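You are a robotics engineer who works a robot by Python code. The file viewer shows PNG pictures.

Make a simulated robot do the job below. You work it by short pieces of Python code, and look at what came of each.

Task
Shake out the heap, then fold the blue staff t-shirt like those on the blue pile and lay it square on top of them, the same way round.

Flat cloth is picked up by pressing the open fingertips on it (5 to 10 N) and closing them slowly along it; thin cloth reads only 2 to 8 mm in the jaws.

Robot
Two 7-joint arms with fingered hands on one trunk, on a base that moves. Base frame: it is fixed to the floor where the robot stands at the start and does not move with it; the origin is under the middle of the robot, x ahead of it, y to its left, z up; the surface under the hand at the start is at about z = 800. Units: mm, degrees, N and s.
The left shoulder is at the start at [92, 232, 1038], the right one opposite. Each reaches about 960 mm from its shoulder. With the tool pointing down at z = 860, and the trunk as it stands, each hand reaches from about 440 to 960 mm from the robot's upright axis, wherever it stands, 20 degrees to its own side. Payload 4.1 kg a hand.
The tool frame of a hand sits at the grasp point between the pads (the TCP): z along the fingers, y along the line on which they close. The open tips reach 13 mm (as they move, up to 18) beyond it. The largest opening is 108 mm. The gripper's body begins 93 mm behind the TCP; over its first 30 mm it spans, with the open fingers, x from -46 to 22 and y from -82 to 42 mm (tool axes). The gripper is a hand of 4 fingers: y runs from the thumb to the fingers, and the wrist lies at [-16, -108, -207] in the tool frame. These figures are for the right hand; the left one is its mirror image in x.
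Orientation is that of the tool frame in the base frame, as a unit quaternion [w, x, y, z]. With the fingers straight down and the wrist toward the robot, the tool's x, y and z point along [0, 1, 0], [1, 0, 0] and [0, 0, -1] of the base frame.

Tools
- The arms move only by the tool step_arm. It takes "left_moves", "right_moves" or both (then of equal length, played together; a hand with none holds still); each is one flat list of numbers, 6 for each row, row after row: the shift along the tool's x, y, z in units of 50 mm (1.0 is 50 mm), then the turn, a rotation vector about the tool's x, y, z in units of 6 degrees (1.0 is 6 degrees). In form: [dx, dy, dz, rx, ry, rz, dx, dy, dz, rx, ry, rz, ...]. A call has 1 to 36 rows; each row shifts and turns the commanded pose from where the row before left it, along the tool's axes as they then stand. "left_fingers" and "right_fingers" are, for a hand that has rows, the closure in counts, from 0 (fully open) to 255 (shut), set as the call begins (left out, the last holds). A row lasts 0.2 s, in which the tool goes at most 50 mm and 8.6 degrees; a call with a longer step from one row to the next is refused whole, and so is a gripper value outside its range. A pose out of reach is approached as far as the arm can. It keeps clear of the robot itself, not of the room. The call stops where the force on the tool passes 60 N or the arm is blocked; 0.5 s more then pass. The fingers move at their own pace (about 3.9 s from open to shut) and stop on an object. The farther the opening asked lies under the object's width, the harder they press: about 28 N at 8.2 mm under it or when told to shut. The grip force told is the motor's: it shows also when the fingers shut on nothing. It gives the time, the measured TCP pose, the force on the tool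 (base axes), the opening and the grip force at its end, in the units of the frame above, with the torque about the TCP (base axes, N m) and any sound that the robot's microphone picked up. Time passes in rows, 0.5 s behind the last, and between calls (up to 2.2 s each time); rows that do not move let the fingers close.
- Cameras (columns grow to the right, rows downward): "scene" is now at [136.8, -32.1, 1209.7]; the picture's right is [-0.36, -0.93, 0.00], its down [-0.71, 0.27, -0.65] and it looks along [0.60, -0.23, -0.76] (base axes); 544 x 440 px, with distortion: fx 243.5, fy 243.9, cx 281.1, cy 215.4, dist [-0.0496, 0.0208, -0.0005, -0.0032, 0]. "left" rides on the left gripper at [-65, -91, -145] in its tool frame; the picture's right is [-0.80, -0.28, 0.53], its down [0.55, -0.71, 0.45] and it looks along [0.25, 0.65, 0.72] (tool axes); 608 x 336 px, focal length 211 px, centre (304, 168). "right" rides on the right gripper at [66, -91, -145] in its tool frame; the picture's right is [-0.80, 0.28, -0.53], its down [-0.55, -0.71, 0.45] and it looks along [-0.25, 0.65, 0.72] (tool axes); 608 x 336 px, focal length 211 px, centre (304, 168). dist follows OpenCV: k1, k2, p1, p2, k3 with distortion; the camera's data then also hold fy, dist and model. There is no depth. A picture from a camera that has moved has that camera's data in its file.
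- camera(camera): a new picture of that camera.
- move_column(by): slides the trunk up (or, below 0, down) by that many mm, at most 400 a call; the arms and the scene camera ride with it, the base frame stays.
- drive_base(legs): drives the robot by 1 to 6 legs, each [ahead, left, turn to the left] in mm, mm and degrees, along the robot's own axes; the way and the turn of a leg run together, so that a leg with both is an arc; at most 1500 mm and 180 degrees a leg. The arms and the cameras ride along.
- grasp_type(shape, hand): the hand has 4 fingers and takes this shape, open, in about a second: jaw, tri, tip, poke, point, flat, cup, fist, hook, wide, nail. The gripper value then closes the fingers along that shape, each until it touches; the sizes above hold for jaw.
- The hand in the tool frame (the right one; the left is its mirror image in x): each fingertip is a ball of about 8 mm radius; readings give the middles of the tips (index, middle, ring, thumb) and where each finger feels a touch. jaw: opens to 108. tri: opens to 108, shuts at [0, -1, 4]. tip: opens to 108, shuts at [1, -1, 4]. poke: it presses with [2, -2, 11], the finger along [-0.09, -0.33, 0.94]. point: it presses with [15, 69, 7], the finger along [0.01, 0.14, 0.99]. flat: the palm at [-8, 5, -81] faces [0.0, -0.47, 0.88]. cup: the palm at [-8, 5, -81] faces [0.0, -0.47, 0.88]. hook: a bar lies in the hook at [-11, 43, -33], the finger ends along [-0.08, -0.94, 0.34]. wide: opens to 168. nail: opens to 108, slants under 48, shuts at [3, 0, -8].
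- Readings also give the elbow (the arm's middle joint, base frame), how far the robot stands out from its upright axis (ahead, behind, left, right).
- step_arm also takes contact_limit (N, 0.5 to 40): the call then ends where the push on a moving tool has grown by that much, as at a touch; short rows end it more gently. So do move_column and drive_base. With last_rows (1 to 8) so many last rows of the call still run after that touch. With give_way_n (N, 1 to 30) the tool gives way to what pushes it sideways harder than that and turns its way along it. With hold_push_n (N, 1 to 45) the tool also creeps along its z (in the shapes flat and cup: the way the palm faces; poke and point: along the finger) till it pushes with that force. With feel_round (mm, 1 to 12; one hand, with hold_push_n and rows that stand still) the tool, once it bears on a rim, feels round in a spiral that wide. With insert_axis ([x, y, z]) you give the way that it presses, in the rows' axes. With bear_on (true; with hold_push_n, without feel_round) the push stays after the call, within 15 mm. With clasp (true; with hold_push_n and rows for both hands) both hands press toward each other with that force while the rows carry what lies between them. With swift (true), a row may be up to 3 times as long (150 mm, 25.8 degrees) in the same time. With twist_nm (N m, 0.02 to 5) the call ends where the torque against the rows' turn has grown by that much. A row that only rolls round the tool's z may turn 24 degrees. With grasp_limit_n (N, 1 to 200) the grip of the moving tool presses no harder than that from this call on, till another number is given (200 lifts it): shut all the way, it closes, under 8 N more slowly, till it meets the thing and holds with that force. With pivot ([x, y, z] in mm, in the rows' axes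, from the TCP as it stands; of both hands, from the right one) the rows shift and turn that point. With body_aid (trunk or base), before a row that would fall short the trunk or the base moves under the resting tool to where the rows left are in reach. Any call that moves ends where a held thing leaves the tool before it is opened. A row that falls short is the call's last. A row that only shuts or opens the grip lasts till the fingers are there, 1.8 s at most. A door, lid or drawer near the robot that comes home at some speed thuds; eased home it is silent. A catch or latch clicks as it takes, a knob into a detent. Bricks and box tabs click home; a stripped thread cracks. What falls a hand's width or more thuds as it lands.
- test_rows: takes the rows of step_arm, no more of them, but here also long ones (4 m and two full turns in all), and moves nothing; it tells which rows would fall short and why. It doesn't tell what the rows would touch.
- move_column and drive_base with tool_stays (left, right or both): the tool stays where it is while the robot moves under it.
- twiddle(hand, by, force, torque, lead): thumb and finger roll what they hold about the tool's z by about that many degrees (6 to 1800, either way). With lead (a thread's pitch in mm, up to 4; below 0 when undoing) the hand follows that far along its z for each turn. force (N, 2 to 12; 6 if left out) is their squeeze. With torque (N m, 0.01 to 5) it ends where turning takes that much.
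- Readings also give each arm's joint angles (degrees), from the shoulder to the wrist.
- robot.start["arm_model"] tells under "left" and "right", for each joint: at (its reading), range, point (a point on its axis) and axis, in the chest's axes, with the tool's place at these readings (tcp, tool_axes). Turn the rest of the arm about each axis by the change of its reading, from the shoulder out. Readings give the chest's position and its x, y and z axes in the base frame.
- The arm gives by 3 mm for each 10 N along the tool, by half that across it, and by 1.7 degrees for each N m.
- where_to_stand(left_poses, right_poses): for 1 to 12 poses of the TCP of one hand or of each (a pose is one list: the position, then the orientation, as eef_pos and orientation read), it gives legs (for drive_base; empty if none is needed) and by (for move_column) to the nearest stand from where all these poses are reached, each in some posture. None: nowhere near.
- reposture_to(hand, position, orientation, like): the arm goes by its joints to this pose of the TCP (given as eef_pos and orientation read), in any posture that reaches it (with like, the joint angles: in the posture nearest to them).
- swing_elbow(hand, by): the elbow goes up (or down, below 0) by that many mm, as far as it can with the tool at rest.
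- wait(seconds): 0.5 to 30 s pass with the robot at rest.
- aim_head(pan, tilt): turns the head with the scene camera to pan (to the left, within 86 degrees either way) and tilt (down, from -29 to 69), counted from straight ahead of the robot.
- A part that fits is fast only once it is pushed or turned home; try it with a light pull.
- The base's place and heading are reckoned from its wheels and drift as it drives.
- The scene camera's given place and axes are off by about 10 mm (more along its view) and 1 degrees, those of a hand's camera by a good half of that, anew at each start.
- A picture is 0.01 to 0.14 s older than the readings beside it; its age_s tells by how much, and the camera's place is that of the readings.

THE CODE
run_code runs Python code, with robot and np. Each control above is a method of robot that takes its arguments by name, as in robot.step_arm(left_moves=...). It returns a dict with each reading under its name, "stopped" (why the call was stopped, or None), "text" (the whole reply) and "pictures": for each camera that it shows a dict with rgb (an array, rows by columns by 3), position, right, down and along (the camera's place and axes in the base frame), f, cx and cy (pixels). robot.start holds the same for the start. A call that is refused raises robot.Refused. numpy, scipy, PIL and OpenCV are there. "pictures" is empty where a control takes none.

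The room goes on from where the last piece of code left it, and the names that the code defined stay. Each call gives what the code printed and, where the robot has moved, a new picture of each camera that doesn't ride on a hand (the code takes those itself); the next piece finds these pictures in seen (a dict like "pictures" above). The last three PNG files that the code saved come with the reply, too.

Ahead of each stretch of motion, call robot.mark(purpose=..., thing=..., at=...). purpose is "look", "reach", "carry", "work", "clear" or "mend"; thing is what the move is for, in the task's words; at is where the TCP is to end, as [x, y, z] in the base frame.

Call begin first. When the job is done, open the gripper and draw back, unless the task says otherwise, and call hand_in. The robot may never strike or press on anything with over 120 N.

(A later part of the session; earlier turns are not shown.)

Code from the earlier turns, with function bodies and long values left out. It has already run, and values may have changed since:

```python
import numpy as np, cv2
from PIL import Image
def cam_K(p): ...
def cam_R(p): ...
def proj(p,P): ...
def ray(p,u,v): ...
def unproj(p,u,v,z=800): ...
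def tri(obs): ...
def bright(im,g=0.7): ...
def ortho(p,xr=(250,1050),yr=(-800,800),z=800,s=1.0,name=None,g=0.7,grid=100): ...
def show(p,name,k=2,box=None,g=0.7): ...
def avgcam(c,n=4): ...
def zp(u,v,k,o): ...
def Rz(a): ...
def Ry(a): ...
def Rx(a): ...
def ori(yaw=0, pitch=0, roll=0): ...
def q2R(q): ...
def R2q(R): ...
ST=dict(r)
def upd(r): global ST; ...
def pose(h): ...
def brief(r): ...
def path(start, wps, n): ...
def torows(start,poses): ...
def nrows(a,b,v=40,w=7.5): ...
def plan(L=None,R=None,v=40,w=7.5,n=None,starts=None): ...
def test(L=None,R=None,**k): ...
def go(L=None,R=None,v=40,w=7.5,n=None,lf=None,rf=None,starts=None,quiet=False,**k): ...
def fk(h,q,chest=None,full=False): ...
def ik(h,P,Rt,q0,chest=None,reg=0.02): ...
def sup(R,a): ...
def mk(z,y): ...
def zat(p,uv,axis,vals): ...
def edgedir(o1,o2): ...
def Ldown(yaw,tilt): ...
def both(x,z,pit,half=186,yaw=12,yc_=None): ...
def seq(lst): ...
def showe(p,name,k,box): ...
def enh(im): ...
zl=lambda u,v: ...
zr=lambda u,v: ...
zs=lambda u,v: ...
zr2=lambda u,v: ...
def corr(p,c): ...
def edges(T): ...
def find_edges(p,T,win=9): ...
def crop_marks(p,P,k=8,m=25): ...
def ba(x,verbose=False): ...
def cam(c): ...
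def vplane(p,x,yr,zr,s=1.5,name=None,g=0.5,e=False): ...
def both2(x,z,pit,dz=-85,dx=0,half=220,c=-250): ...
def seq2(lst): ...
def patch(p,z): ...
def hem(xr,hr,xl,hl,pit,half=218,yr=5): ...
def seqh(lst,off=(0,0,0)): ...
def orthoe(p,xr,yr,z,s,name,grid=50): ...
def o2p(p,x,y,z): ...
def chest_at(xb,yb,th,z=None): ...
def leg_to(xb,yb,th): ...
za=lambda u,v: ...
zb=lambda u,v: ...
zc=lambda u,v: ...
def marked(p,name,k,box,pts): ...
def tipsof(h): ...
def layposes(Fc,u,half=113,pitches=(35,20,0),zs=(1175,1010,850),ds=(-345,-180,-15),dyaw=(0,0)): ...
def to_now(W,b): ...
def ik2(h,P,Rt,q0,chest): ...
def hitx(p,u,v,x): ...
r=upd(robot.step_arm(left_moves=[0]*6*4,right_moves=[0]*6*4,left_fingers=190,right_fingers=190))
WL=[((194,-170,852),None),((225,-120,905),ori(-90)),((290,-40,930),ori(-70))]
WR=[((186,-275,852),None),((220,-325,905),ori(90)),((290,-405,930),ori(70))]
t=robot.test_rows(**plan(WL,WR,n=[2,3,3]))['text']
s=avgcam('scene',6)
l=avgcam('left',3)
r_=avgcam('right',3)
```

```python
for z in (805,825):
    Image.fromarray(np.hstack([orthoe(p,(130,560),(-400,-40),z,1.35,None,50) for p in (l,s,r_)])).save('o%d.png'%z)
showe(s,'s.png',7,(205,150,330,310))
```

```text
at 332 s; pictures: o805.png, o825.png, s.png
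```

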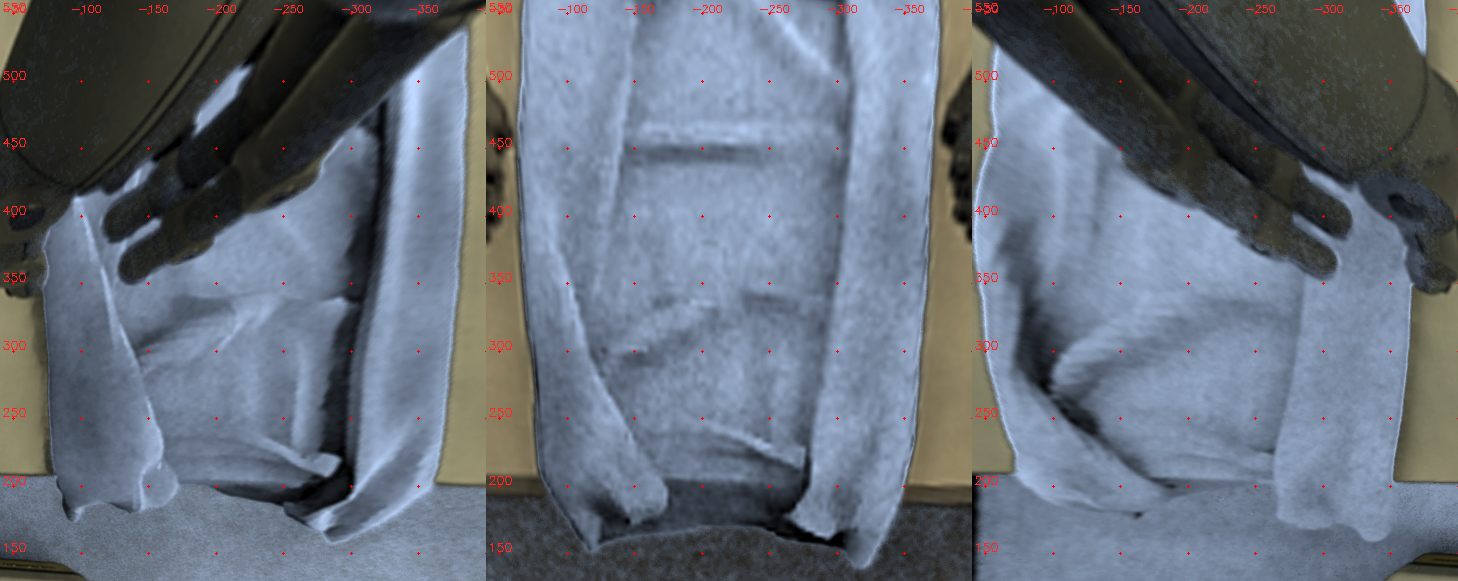

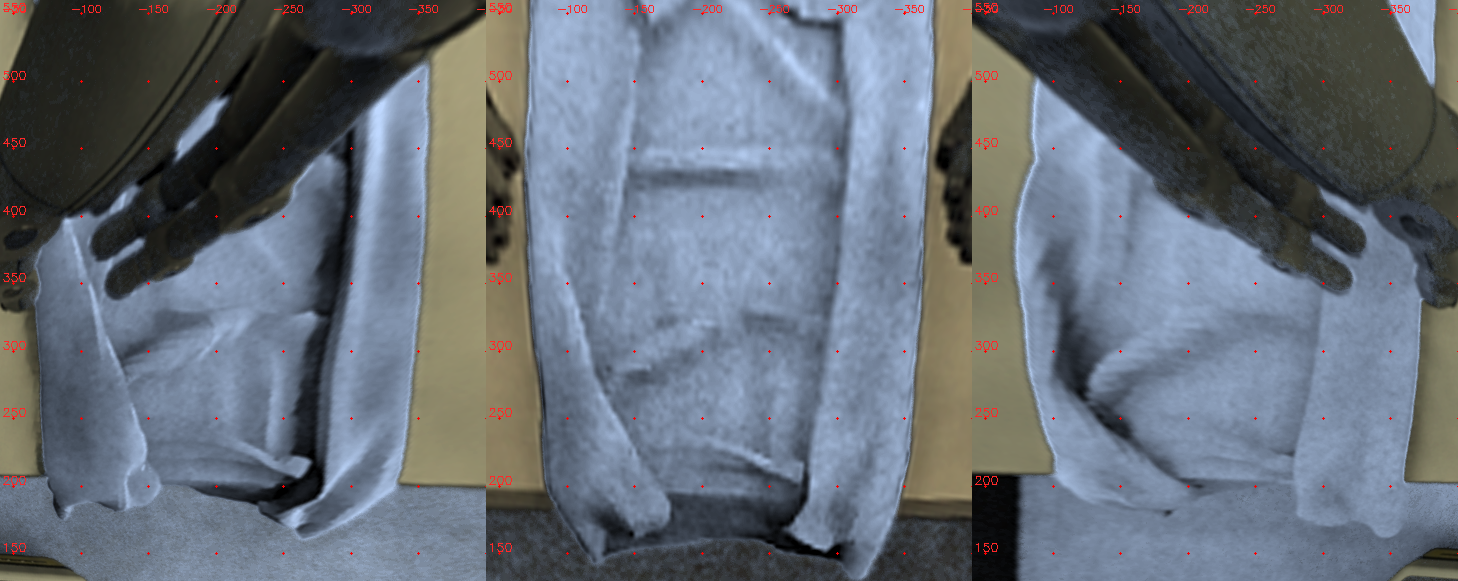

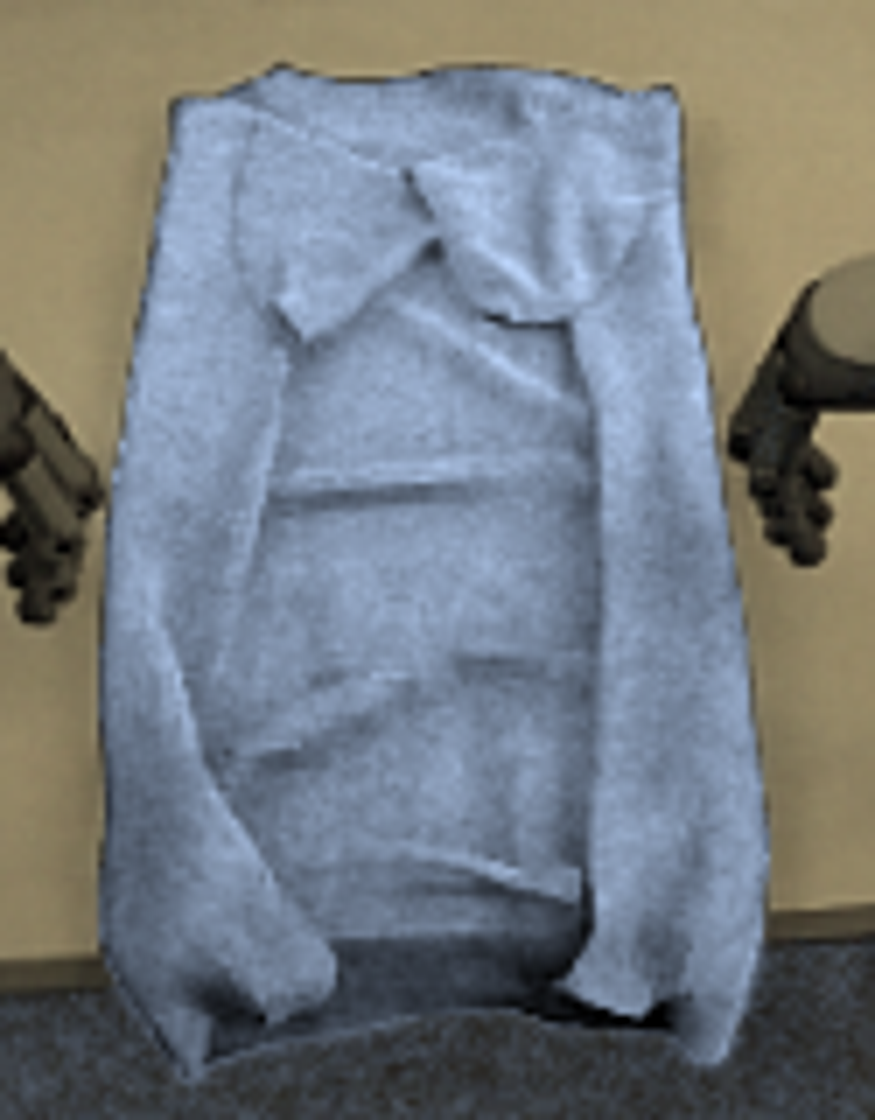

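```python
robot.mark(purpose='mend',thing='draw the right flap and sleeve of the blue staff t-shirt further in',at=[690,-228,822])
x0,y0,t0=ST['robot x, y, heading']
r=upd(robot.drive_base(legs=[leg_to(x0+205,y0-3,t0)])); brief(r)
WL=[((640,-170,910),ori(-85)),((682,-218,880),ori(-88))]
WR=[((435,-335,905),ori(82,-4)),((410,-312,868),ori(86,-6))]
t=robot.test_rows(**plan(WL,WR,n=[5,3]))['text']; print(t)
if 'every row' in t:
    go(WL,WR,n=[5,3],lf=165,rf=160)
s=avgcam('scene',6); l=avgcam('left',4); r_=avgcam('right',4)
orthoe(s,(300,900),(-480,40),805,1.5,'s.png',50); showe(l,'l.png',2,(0,0,608,336)); showe(r_,'r.png',2,(0,0,608,336))
```

```text
t 333.7 stopped None
left [487.4, -52.1, 935.5] z [ 0.01  0.02 -1.  ] y [ 0.33 -0.94 -0.01] F [-1.2, 0.2, -0.8] w 30.7 g 0.0 J [26.3, 49.6, -22.9, 126.0, 70.9, -79.3, -11.5] elb [223.0, 267.0, 1024.0]
right [490.2, -398.8, 934.4] z [ 0.   -0.02 -1.  ] y [ 0.34  0.94 -0.02] F [0.8, 0.4, -0.9] w 29.8 g 0.1 J [33.8, 37.8, -26.2, 118.8, 68.8, -86.0, -16.0] elb [211.0, -682.0, 1001.0]
   trunk travel left (down, up): [-741.0, 199.0]
   robot x, y, heading: [-65.1, -221.8, -3.8]
   chest position: [-61.5, -222.4, 1234.3]
every row is in reach
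left fingertips at the last pose, as now bent (base frame): [[675.0, -240.0, 875.0], [694.0, -240.0, 875.0], [711.0, -239.0, 879.0], [683.0, -196.0, 876.0]]
right fingertips at the last pose, as now bent (base frame): [[404.0, -290.0, 861.0], [423.0, -291.0, 860.0], [441.0, -292.0, 865.0], [411.0, -334.0, 867.0]]
t 335.8 stopped None
left [683.3, -217.9, 878.7] z [-0. -0. -1.] y [ 0.03 -1.   -0.  ] F [-0.7, 1.6, 0.4] w 38.6 g 0.0 J [58.8, 21.6, -37.5, 62.7, 78.1, -75.3, -48.9] elb [385.0, 45.0, 1078.0]
right [411.0, -311.8, 867.5] z [-0.01 -0.1  -0.99] y [ 0.07  0.99 -0.1 ] F [0.7, -0.2, 3.7] w 39.6 g 0.0 J [32.1, 31.6, -41.2, 123.9, 61.9, -87.1, -18.5] elb [208.0, -643.0, 968.0]
   left joints allow a turn about the tool's z of: [20.0, -170.0]
   right joints allow a turn about the tool's z of: [120.0, -190.0]
   trunk travel left (down, up): [-741.0, 199.0]
   robot x, y, heading: [-65.3, -221.8, -3.8]
   chest position: [-59.5, -222.7, 1234.2]
at 336 s; pictures: scene, s.png, l.png, r.png
```

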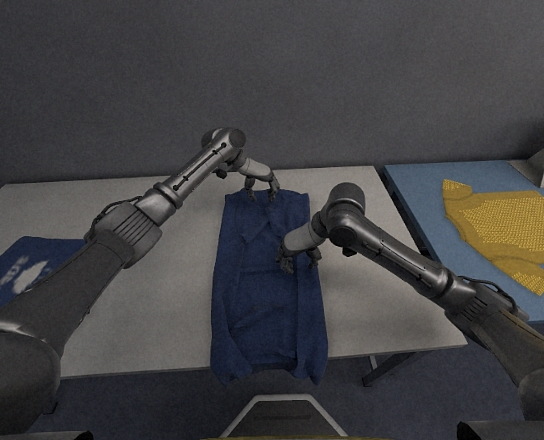

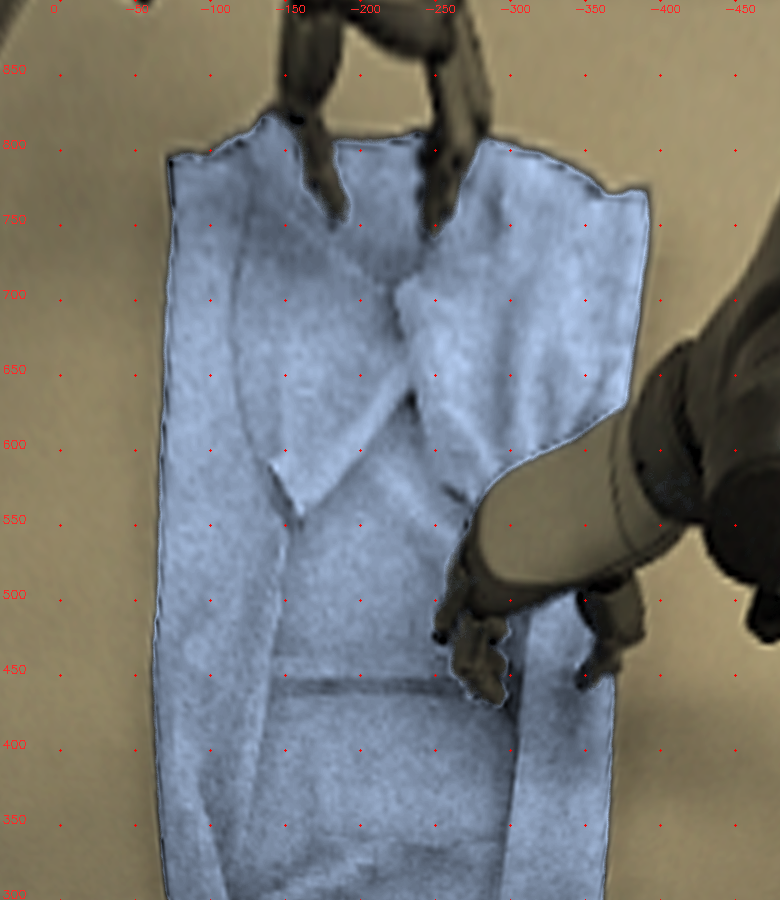

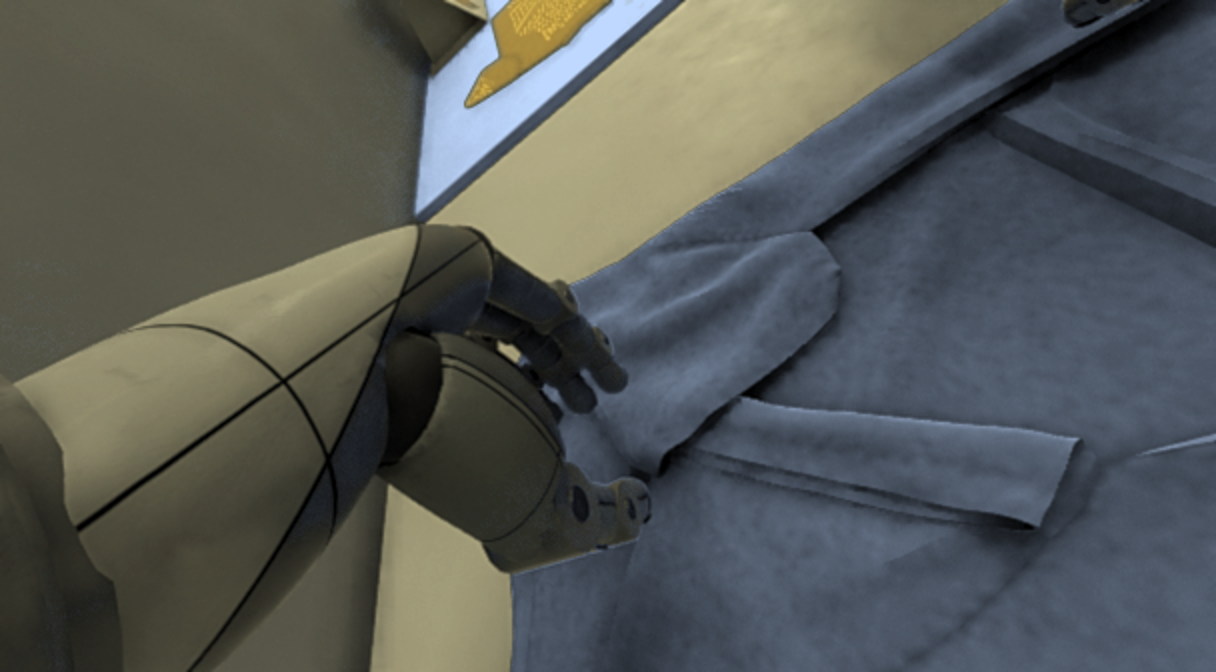

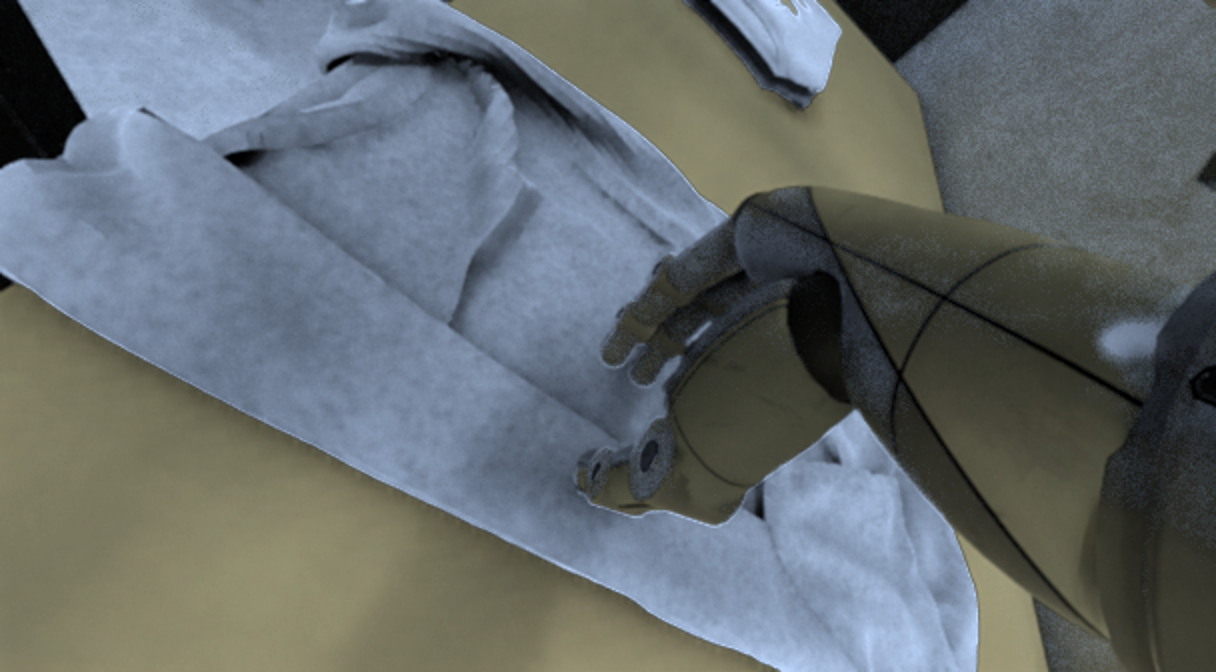

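```python
for z in (808,822):
    Image.fromarray(np.hstack([orthoe(p,(520,780),(-360,-130),z,2,None,20) for p in (l,s,r_)])).save('o%d.png'%z)
showe(l,'l.png',6,(270,100,450,270))
```

```text
at 336 s; pictures: o808.png, o822.png, l.png
```

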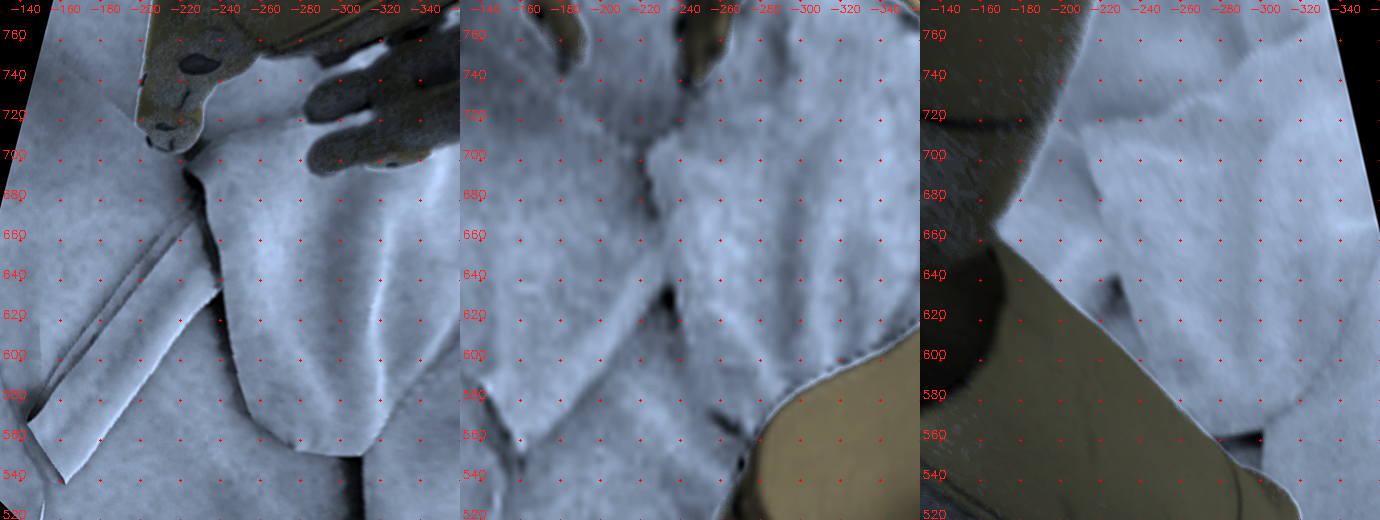

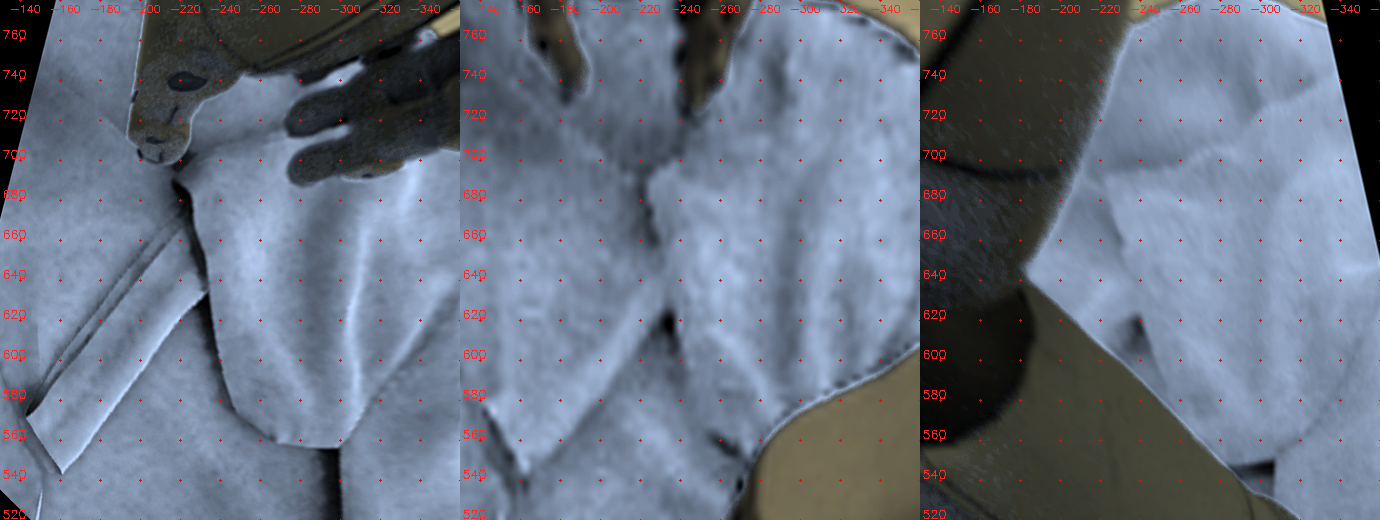

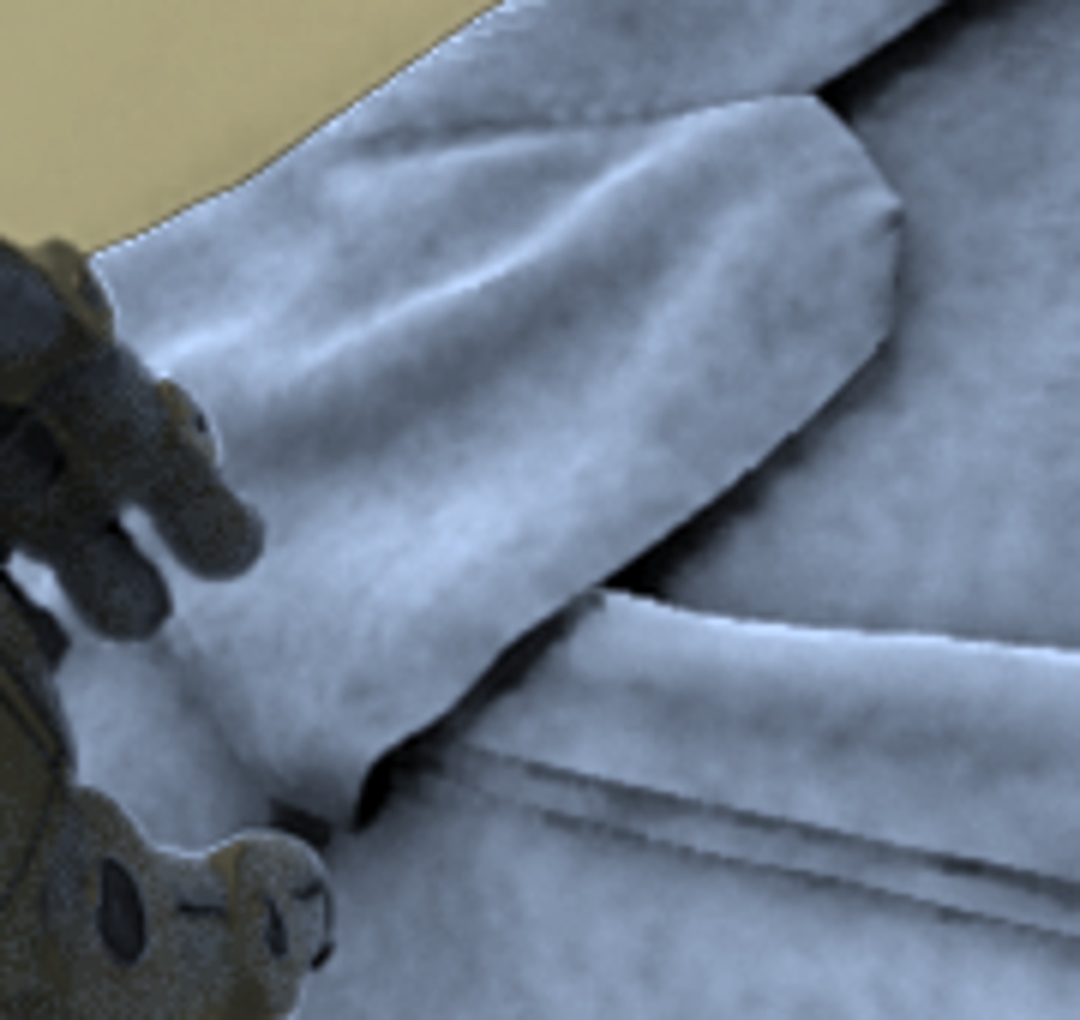

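```python
WL=[((678,-235,848),ori(-88,5)),((678,-236,825),ori(-88,5))]
WR=[((390,-308,846),ori(88,-8)),((388,-308,823.5),ori(88,-8))]
t=robot.test_rows(**plan(WL,WR,n=[2,2]))['text']; print(t)
if 'every row' in t:
    go(WL,WR,n=[2,2],quiet=True)
    r=upd(robot.step_arm(left_moves=[0]*6*10,right_moves=[0]*6*10,left_fingers=255,right_fingers=255)); brief(r)
    print(ST['left_fingertips'],ST['right_fingertips'])
    l=cam('left'); r_=cam('right')
    showe(l,'l.png',3,(220,100,520,336)); showe(r_,'r.png',3,(130,100,430,336))
```

```text
every row is in reach
left fingertips at the last pose, as now bent (base frame): [[670.0, -264.0, 823.0], [689.0, -263.0, 823.0], [706.0, -262.0, 827.0], [679.0, -210.0, 820.0]]
right fingertips at the last pose, as now bent (base frame): [[380.0, -281.0, 816.0], [399.0, -281.0, 816.0], [417.0, -282.0, 820.0], [389.0, -336.0, 825.0]]
t 342.3 stopped None
left [678.1, -235.9, 825.2] z [ 0.   -0.09 -1.  ] y [ 0.04 -1.    0.09] F [-0.9, 2.3, 1.3] w 0.0 g 28.3 J [55.5, 18.2, -36.2, 57.5, 79.1, -69.4, -55.5] elb [372.0, 30.0, 1052.0]
right [388.1, -309.0, 823.6] z [-0.01 -0.14 -0.99] y [ 0.04  0.99 -0.14] F [0.0, -0.4, 0.2] w 0.0 g 28.5 J [28.5, 30.7, -45.7, 123.3, 56.7, -86.0, -20.8] elb [186.0, -639.0, 949.0]
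   left_mean force: [-0.63, 2.28, 1.06]
   right_mean force: [-0.19, -0.42, 0.17]
   left joints allow a turn about the tool's z of: [20.0, -170.0]
   right joints allow a turn about the tool's z of: [130.0, -200.0]
   trunk travel left (down, up): [-741.0, 199.0]
   robot x, y, heading: [-65.3, -221.8, -3.8]
   chest position: [-59.5, -223.1, 1233.7]
[[-10.0, 2.3, 4.3], [8.7, 3.8, 6.6], [27.0, 0.6, 0.1], [-1.5, -9.1, 3.7]] [[9.8, 2.8, 5.3], [-10.7, 1.5, 4.2], [-27.4, 0.1, 0.8], [0.8, -6.3, 2.8]]
at 342 s; pictures: scene, l.png, r.png
```

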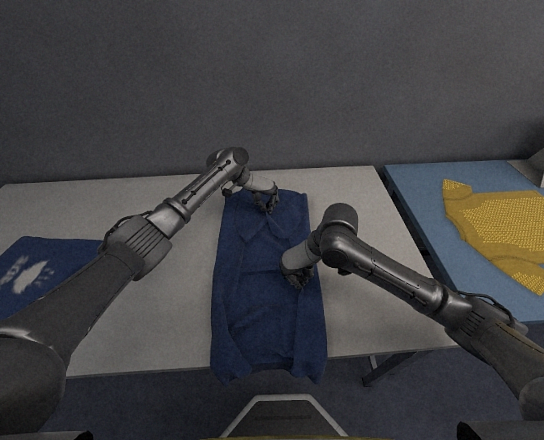

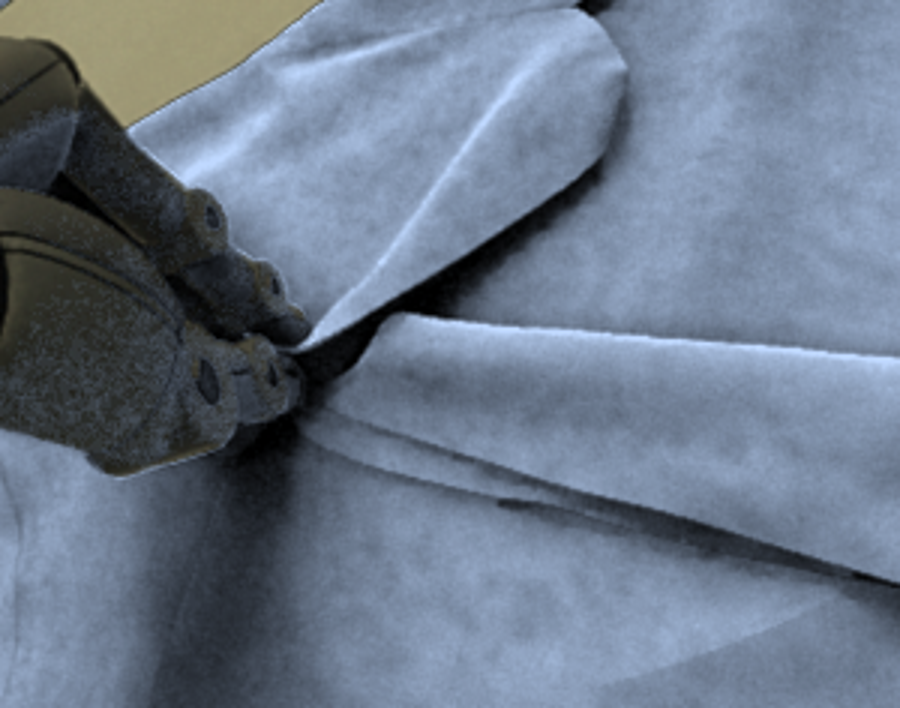

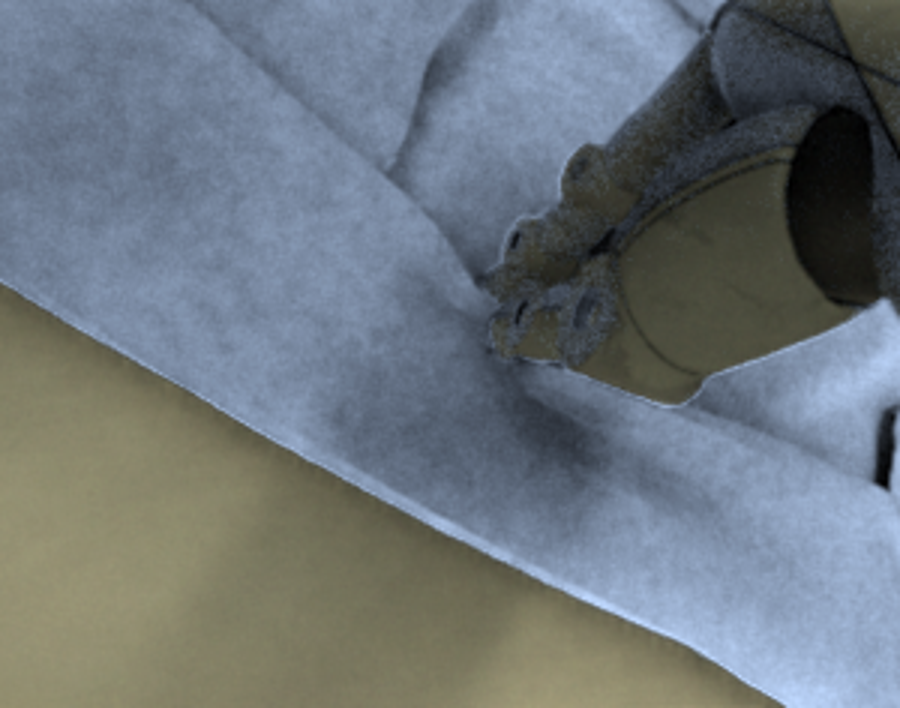

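```python
WL=[((677,-222,843),None),((675,-192,845),None),((673,-172,834),None)]
WR=[((388,-300,836),None),((388,-286,836),None),((388,-276,827),None)]
go(WL,WR,n=[2,2,2])
s=avgcam('scene',4); l=cam('left'); r_=cam('right')
orthoe(s,(130,900),(-480,40),806,1.4,'s.png',50); showe(l,'l.png',2,(0,0,608,336)); showe(r_,'r.png',2,(0,0,608,336))
```

```text
t 344.0 stopped None
left [672.9, -171.7, 834.3] z [ 0.   -0.09 -1.  ] y [ 0.04 -1.    0.09] F [0.3, 0.5, 1.7] w 0.0 g 27.9 J [51.6, 24.8, -33.5, 64.6, 80.9, -73.0, -56.1] elb [360.0, 81.0, 1045.0]
right [388.2, -275.6, 827.5] z [-0.   -0.14 -0.99] y [ 0.04  0.99 -0.14] F [-0.3, 1.5, 0.0] w 0.0 g 27.7 J [30.3, 27.1, -48.1, 122.3, 54.3, -86.2, -18.0] elb [200.0, -615.0, 945.0]
   left joints allow a turn about the tool's z of: [20.0, -190.0]
   right joints allow a turn about the tool's z of: [120.0, -200.0]
   trunk travel left (down, up): [-741.0, 199.0]
   robot x, y, heading: [-65.3, -221.8, -3.8]
   chest position: [-59.6, -222.5, 1233.7]
at 344 s; pictures: scene, s.png, l.png, r.png
```

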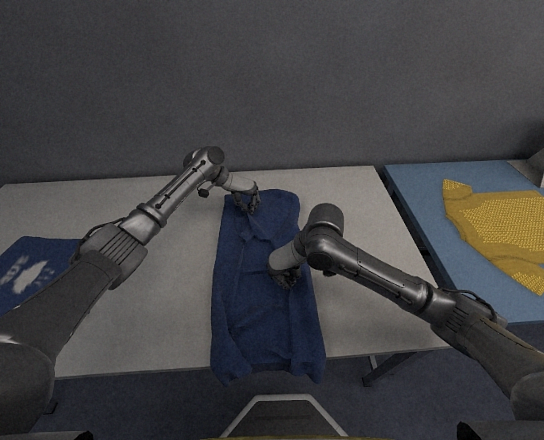

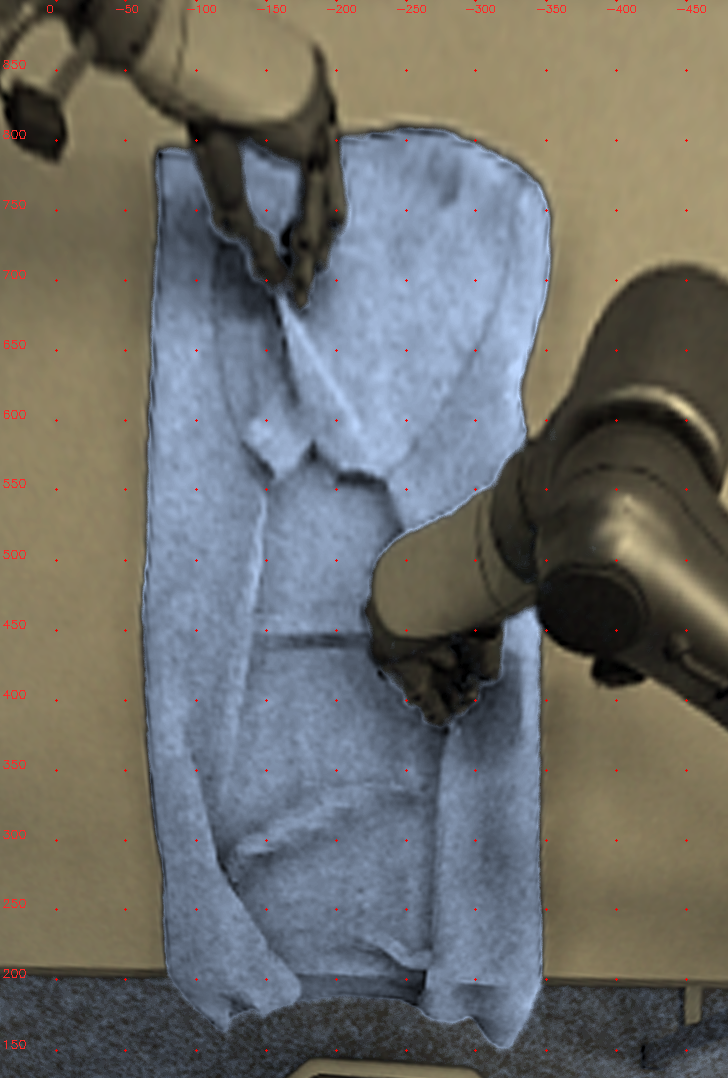

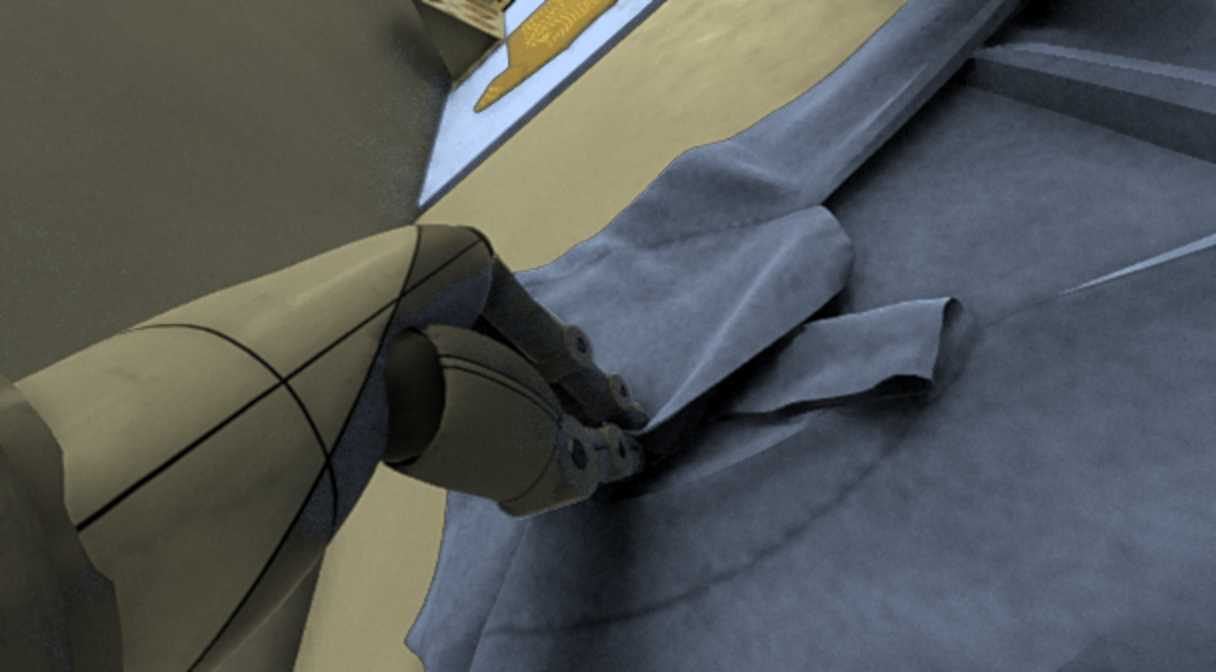

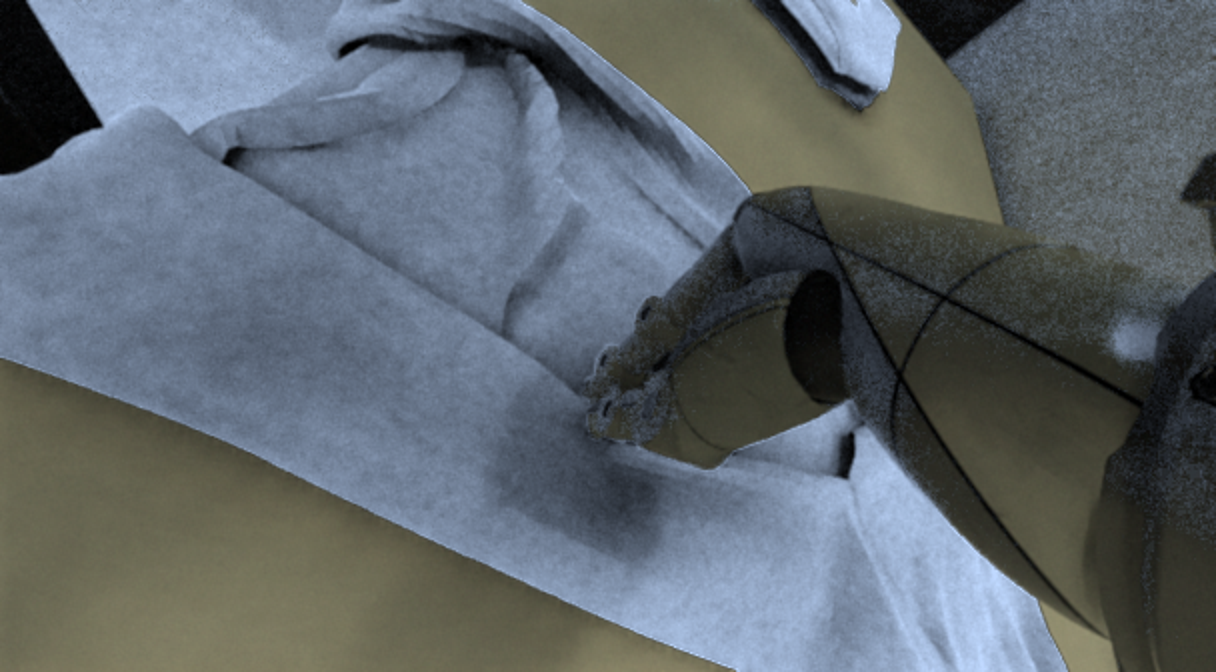

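```python
r=upd(robot.step_arm(left_moves=[0]*6*4,right_moves=[0]*6*4,left_fingers=165,right_fingers=160)); print(r['stopped'])
robot.mark(purpose='reach',thing='shoulders of the blue staff t-shirt',at=[768,-318,816])
WL=[((673,-170,862),None),((700,-130,900),ori(-50)),((765,-106,890),ori(-8)),((778,-106,872),ori(0,-2))]
WR=[((388,-277,856),None),((480,-320,905),ori(55)),((720,-325,895),ori(8)),((760,-322,872),ori(0,-2))]
N=[2,6,7,2]
t=robot.test_rows(**plan(WL,WR,n=N))['text']; print(t)
if 'every row' in t:
    go(WL,WR,n=N)
s=avgcam('scene',4); l=avgcam('left',4); r_=avgcam('right',4)
orthoe(s,(130,900),(-480,40),806,1.4,'s.png',50)
Image.fromarray(np.hstack([orthoe(l,(640,860),(-280,-40),808,3,None,20),orthoe(r_,(640,860),(-390,-150),808,3,None,20)])).save('o.png')
```

```text
None
every row is in reach
left fingertips at the last pose, as now bent (base frame): [[805.0, -115.0, 867.0], [805.0, -97.0, 867.0], [805.0, -80.0, 871.0], [750.0, -105.0, 870.0]]
right fingertips at the last pose, as now bent (base frame): [[788.0, -311.0, 866.0], [788.0, -330.0, 866.0], [789.0, -348.0, 870.0], [731.0, -323.0, 869.0]]
t 350.6 stopped None
left [778.4, -106.1, 871.8] z [-0.04 -0.   -1.  ] y [ 1.   -0.01 -0.04] F [1.0, 2.5, -1.2] w 39.8 g 0.1 J [52.3, 18.8, -32.8, 62.7, 21.4, -70.2, 38.8] elb [361.0, 42.0, 1037.0]
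right [760.6, -320.3, 870.7] z [-0.04 -0.   -1.  ] y [ 1.    0.01 -0.04] F [0.0, -0.3, 0.4] w 39.4 g 0.0 J [58.3, 7.6, -36.8, 53.6, 19.9, -67.5, 38.1] elb [340.0, -460.0, 1053.0]
   left joints allow a turn about the tool's z of: [60.0, -30.0]
   right joints allow a turn about the tool's z of: [40.0, -50.0]
   trunk travel left (down, up): [-741.0, 199.0]
   robot x, y, heading: [-65.3, -221.8, -3.8]
   chest position: [-58.1, -222.2, 1234.2]
at 351 s; pictures: scene, s.png, o.png
```

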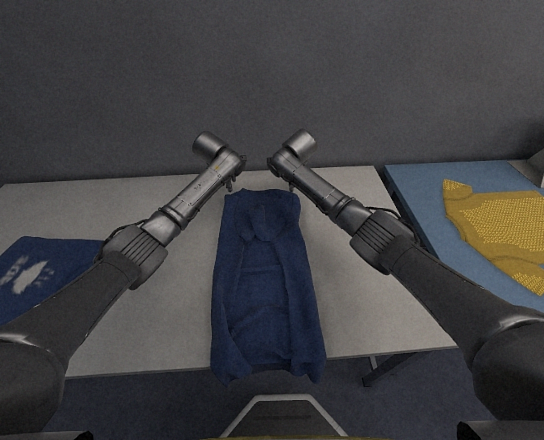

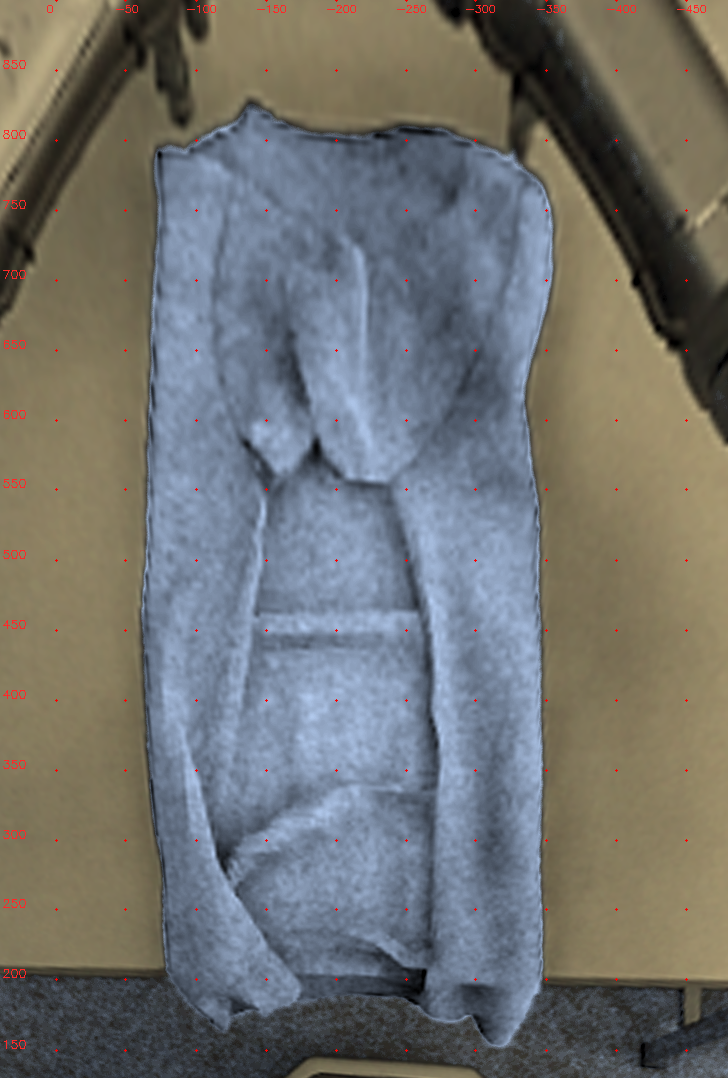

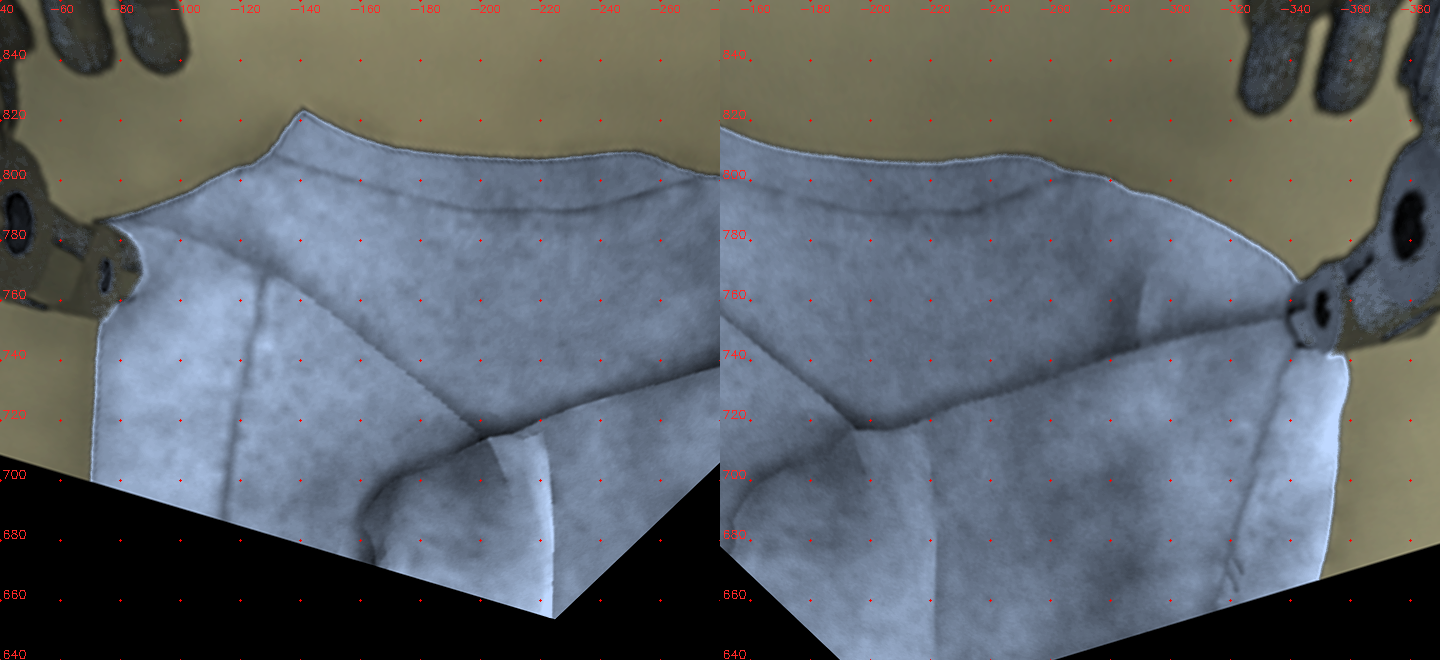

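```python
WL=[((789,-102,838),ori(0,-2)),((789,-102,816),ori(0,-2))]
WR=[((768,-326,838),ori(0,-2)),((768,-326,816),ori(0,-2))]
t=robot.test_rows(**plan(WL,WR,n=[2,3]))['text']; print(t)
if 'every row' in t:
    go(WL,WR,n=[2,3],lf=152,rf=148,quiet=True)
    r=upd(robot.step_arm(left_moves=[0]*6*3,right_moves=[0]*6*3,hold_push_n=5)); brief(r)
    print(tipsof('left').round(),tipsof('right').round())
    l=cam('left'); r_=cam('right')
    showe(l,'l.png',3,(220,130,480,336)); showe(r_,'r.png',3,(130,130,390,336))
```

```text
every row is in reach
left fingertips at the last pose, as now bent (base frame): [[816.0, -110.0, 811.0], [816.0, -92.0, 812.0], [816.0, -75.0, 816.0], [761.0, -100.0, 814.0]]
right fingertips at the last pose, as now bent (base frame): [[795.0, -317.0, 812.0], [795.0, -336.0, 812.0], [795.0, -354.0, 816.0], [739.0, -328.0, 815.0]]
t 353.9 stopped None
left [789.2, -101.9, 815.1] z [-0.04  0.01 -1.  ] y [ 1.    0.   -0.04] F [-1.9, 1.4, 3.8] w 44.4 g 0.0 J [52.9, 15.7, -34.8, 50.5, 20.6, -60.4, 38.1] elb [361.0, 20.0, 1034.0]
right [767.5, -326.0, 814.1] z [-0.03  0.   -1.  ] y [ 1.   -0.01 -0.03] F [1.6, -0.1, 4.7] w 46.6 g 0.0 J [58.4, 4.7, -38.3, 41.8, 19.5, -57.0, 38.1] elb [337.0, -441.0, 1049.0]
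   left_mean force: [-2.03, 0.92, 3.26]
   right_mean force: [1.55, -0.38, 2.64]
   right_touch: [[13.3, 31.3, 12.8], -, -, -]
   left joints allow a turn about the tool's z of: [40.0, -40.0]
   right joints allow a turn about the tool's z of: [30.0, -30.0]
   trunk travel left (down, up): [-741.0, 199.0]
   robot x, y, heading: [-65.3, -221.8, -3.8]
   chest position: [-59.1, -222.3, 1234.3]
[[ 818. -111.  810.]
 [ 818.  -92.  809.]
 [ 819.  -75.  814.]
 [ 760. -101.  813.]] [[ 797. -318.  809.]
 [ 796. -336.  809.]
 [ 798. -354.  813.]
 [ 737. -329.  813.]]
at 354 s; pictures: scene, l.png, r.png
```

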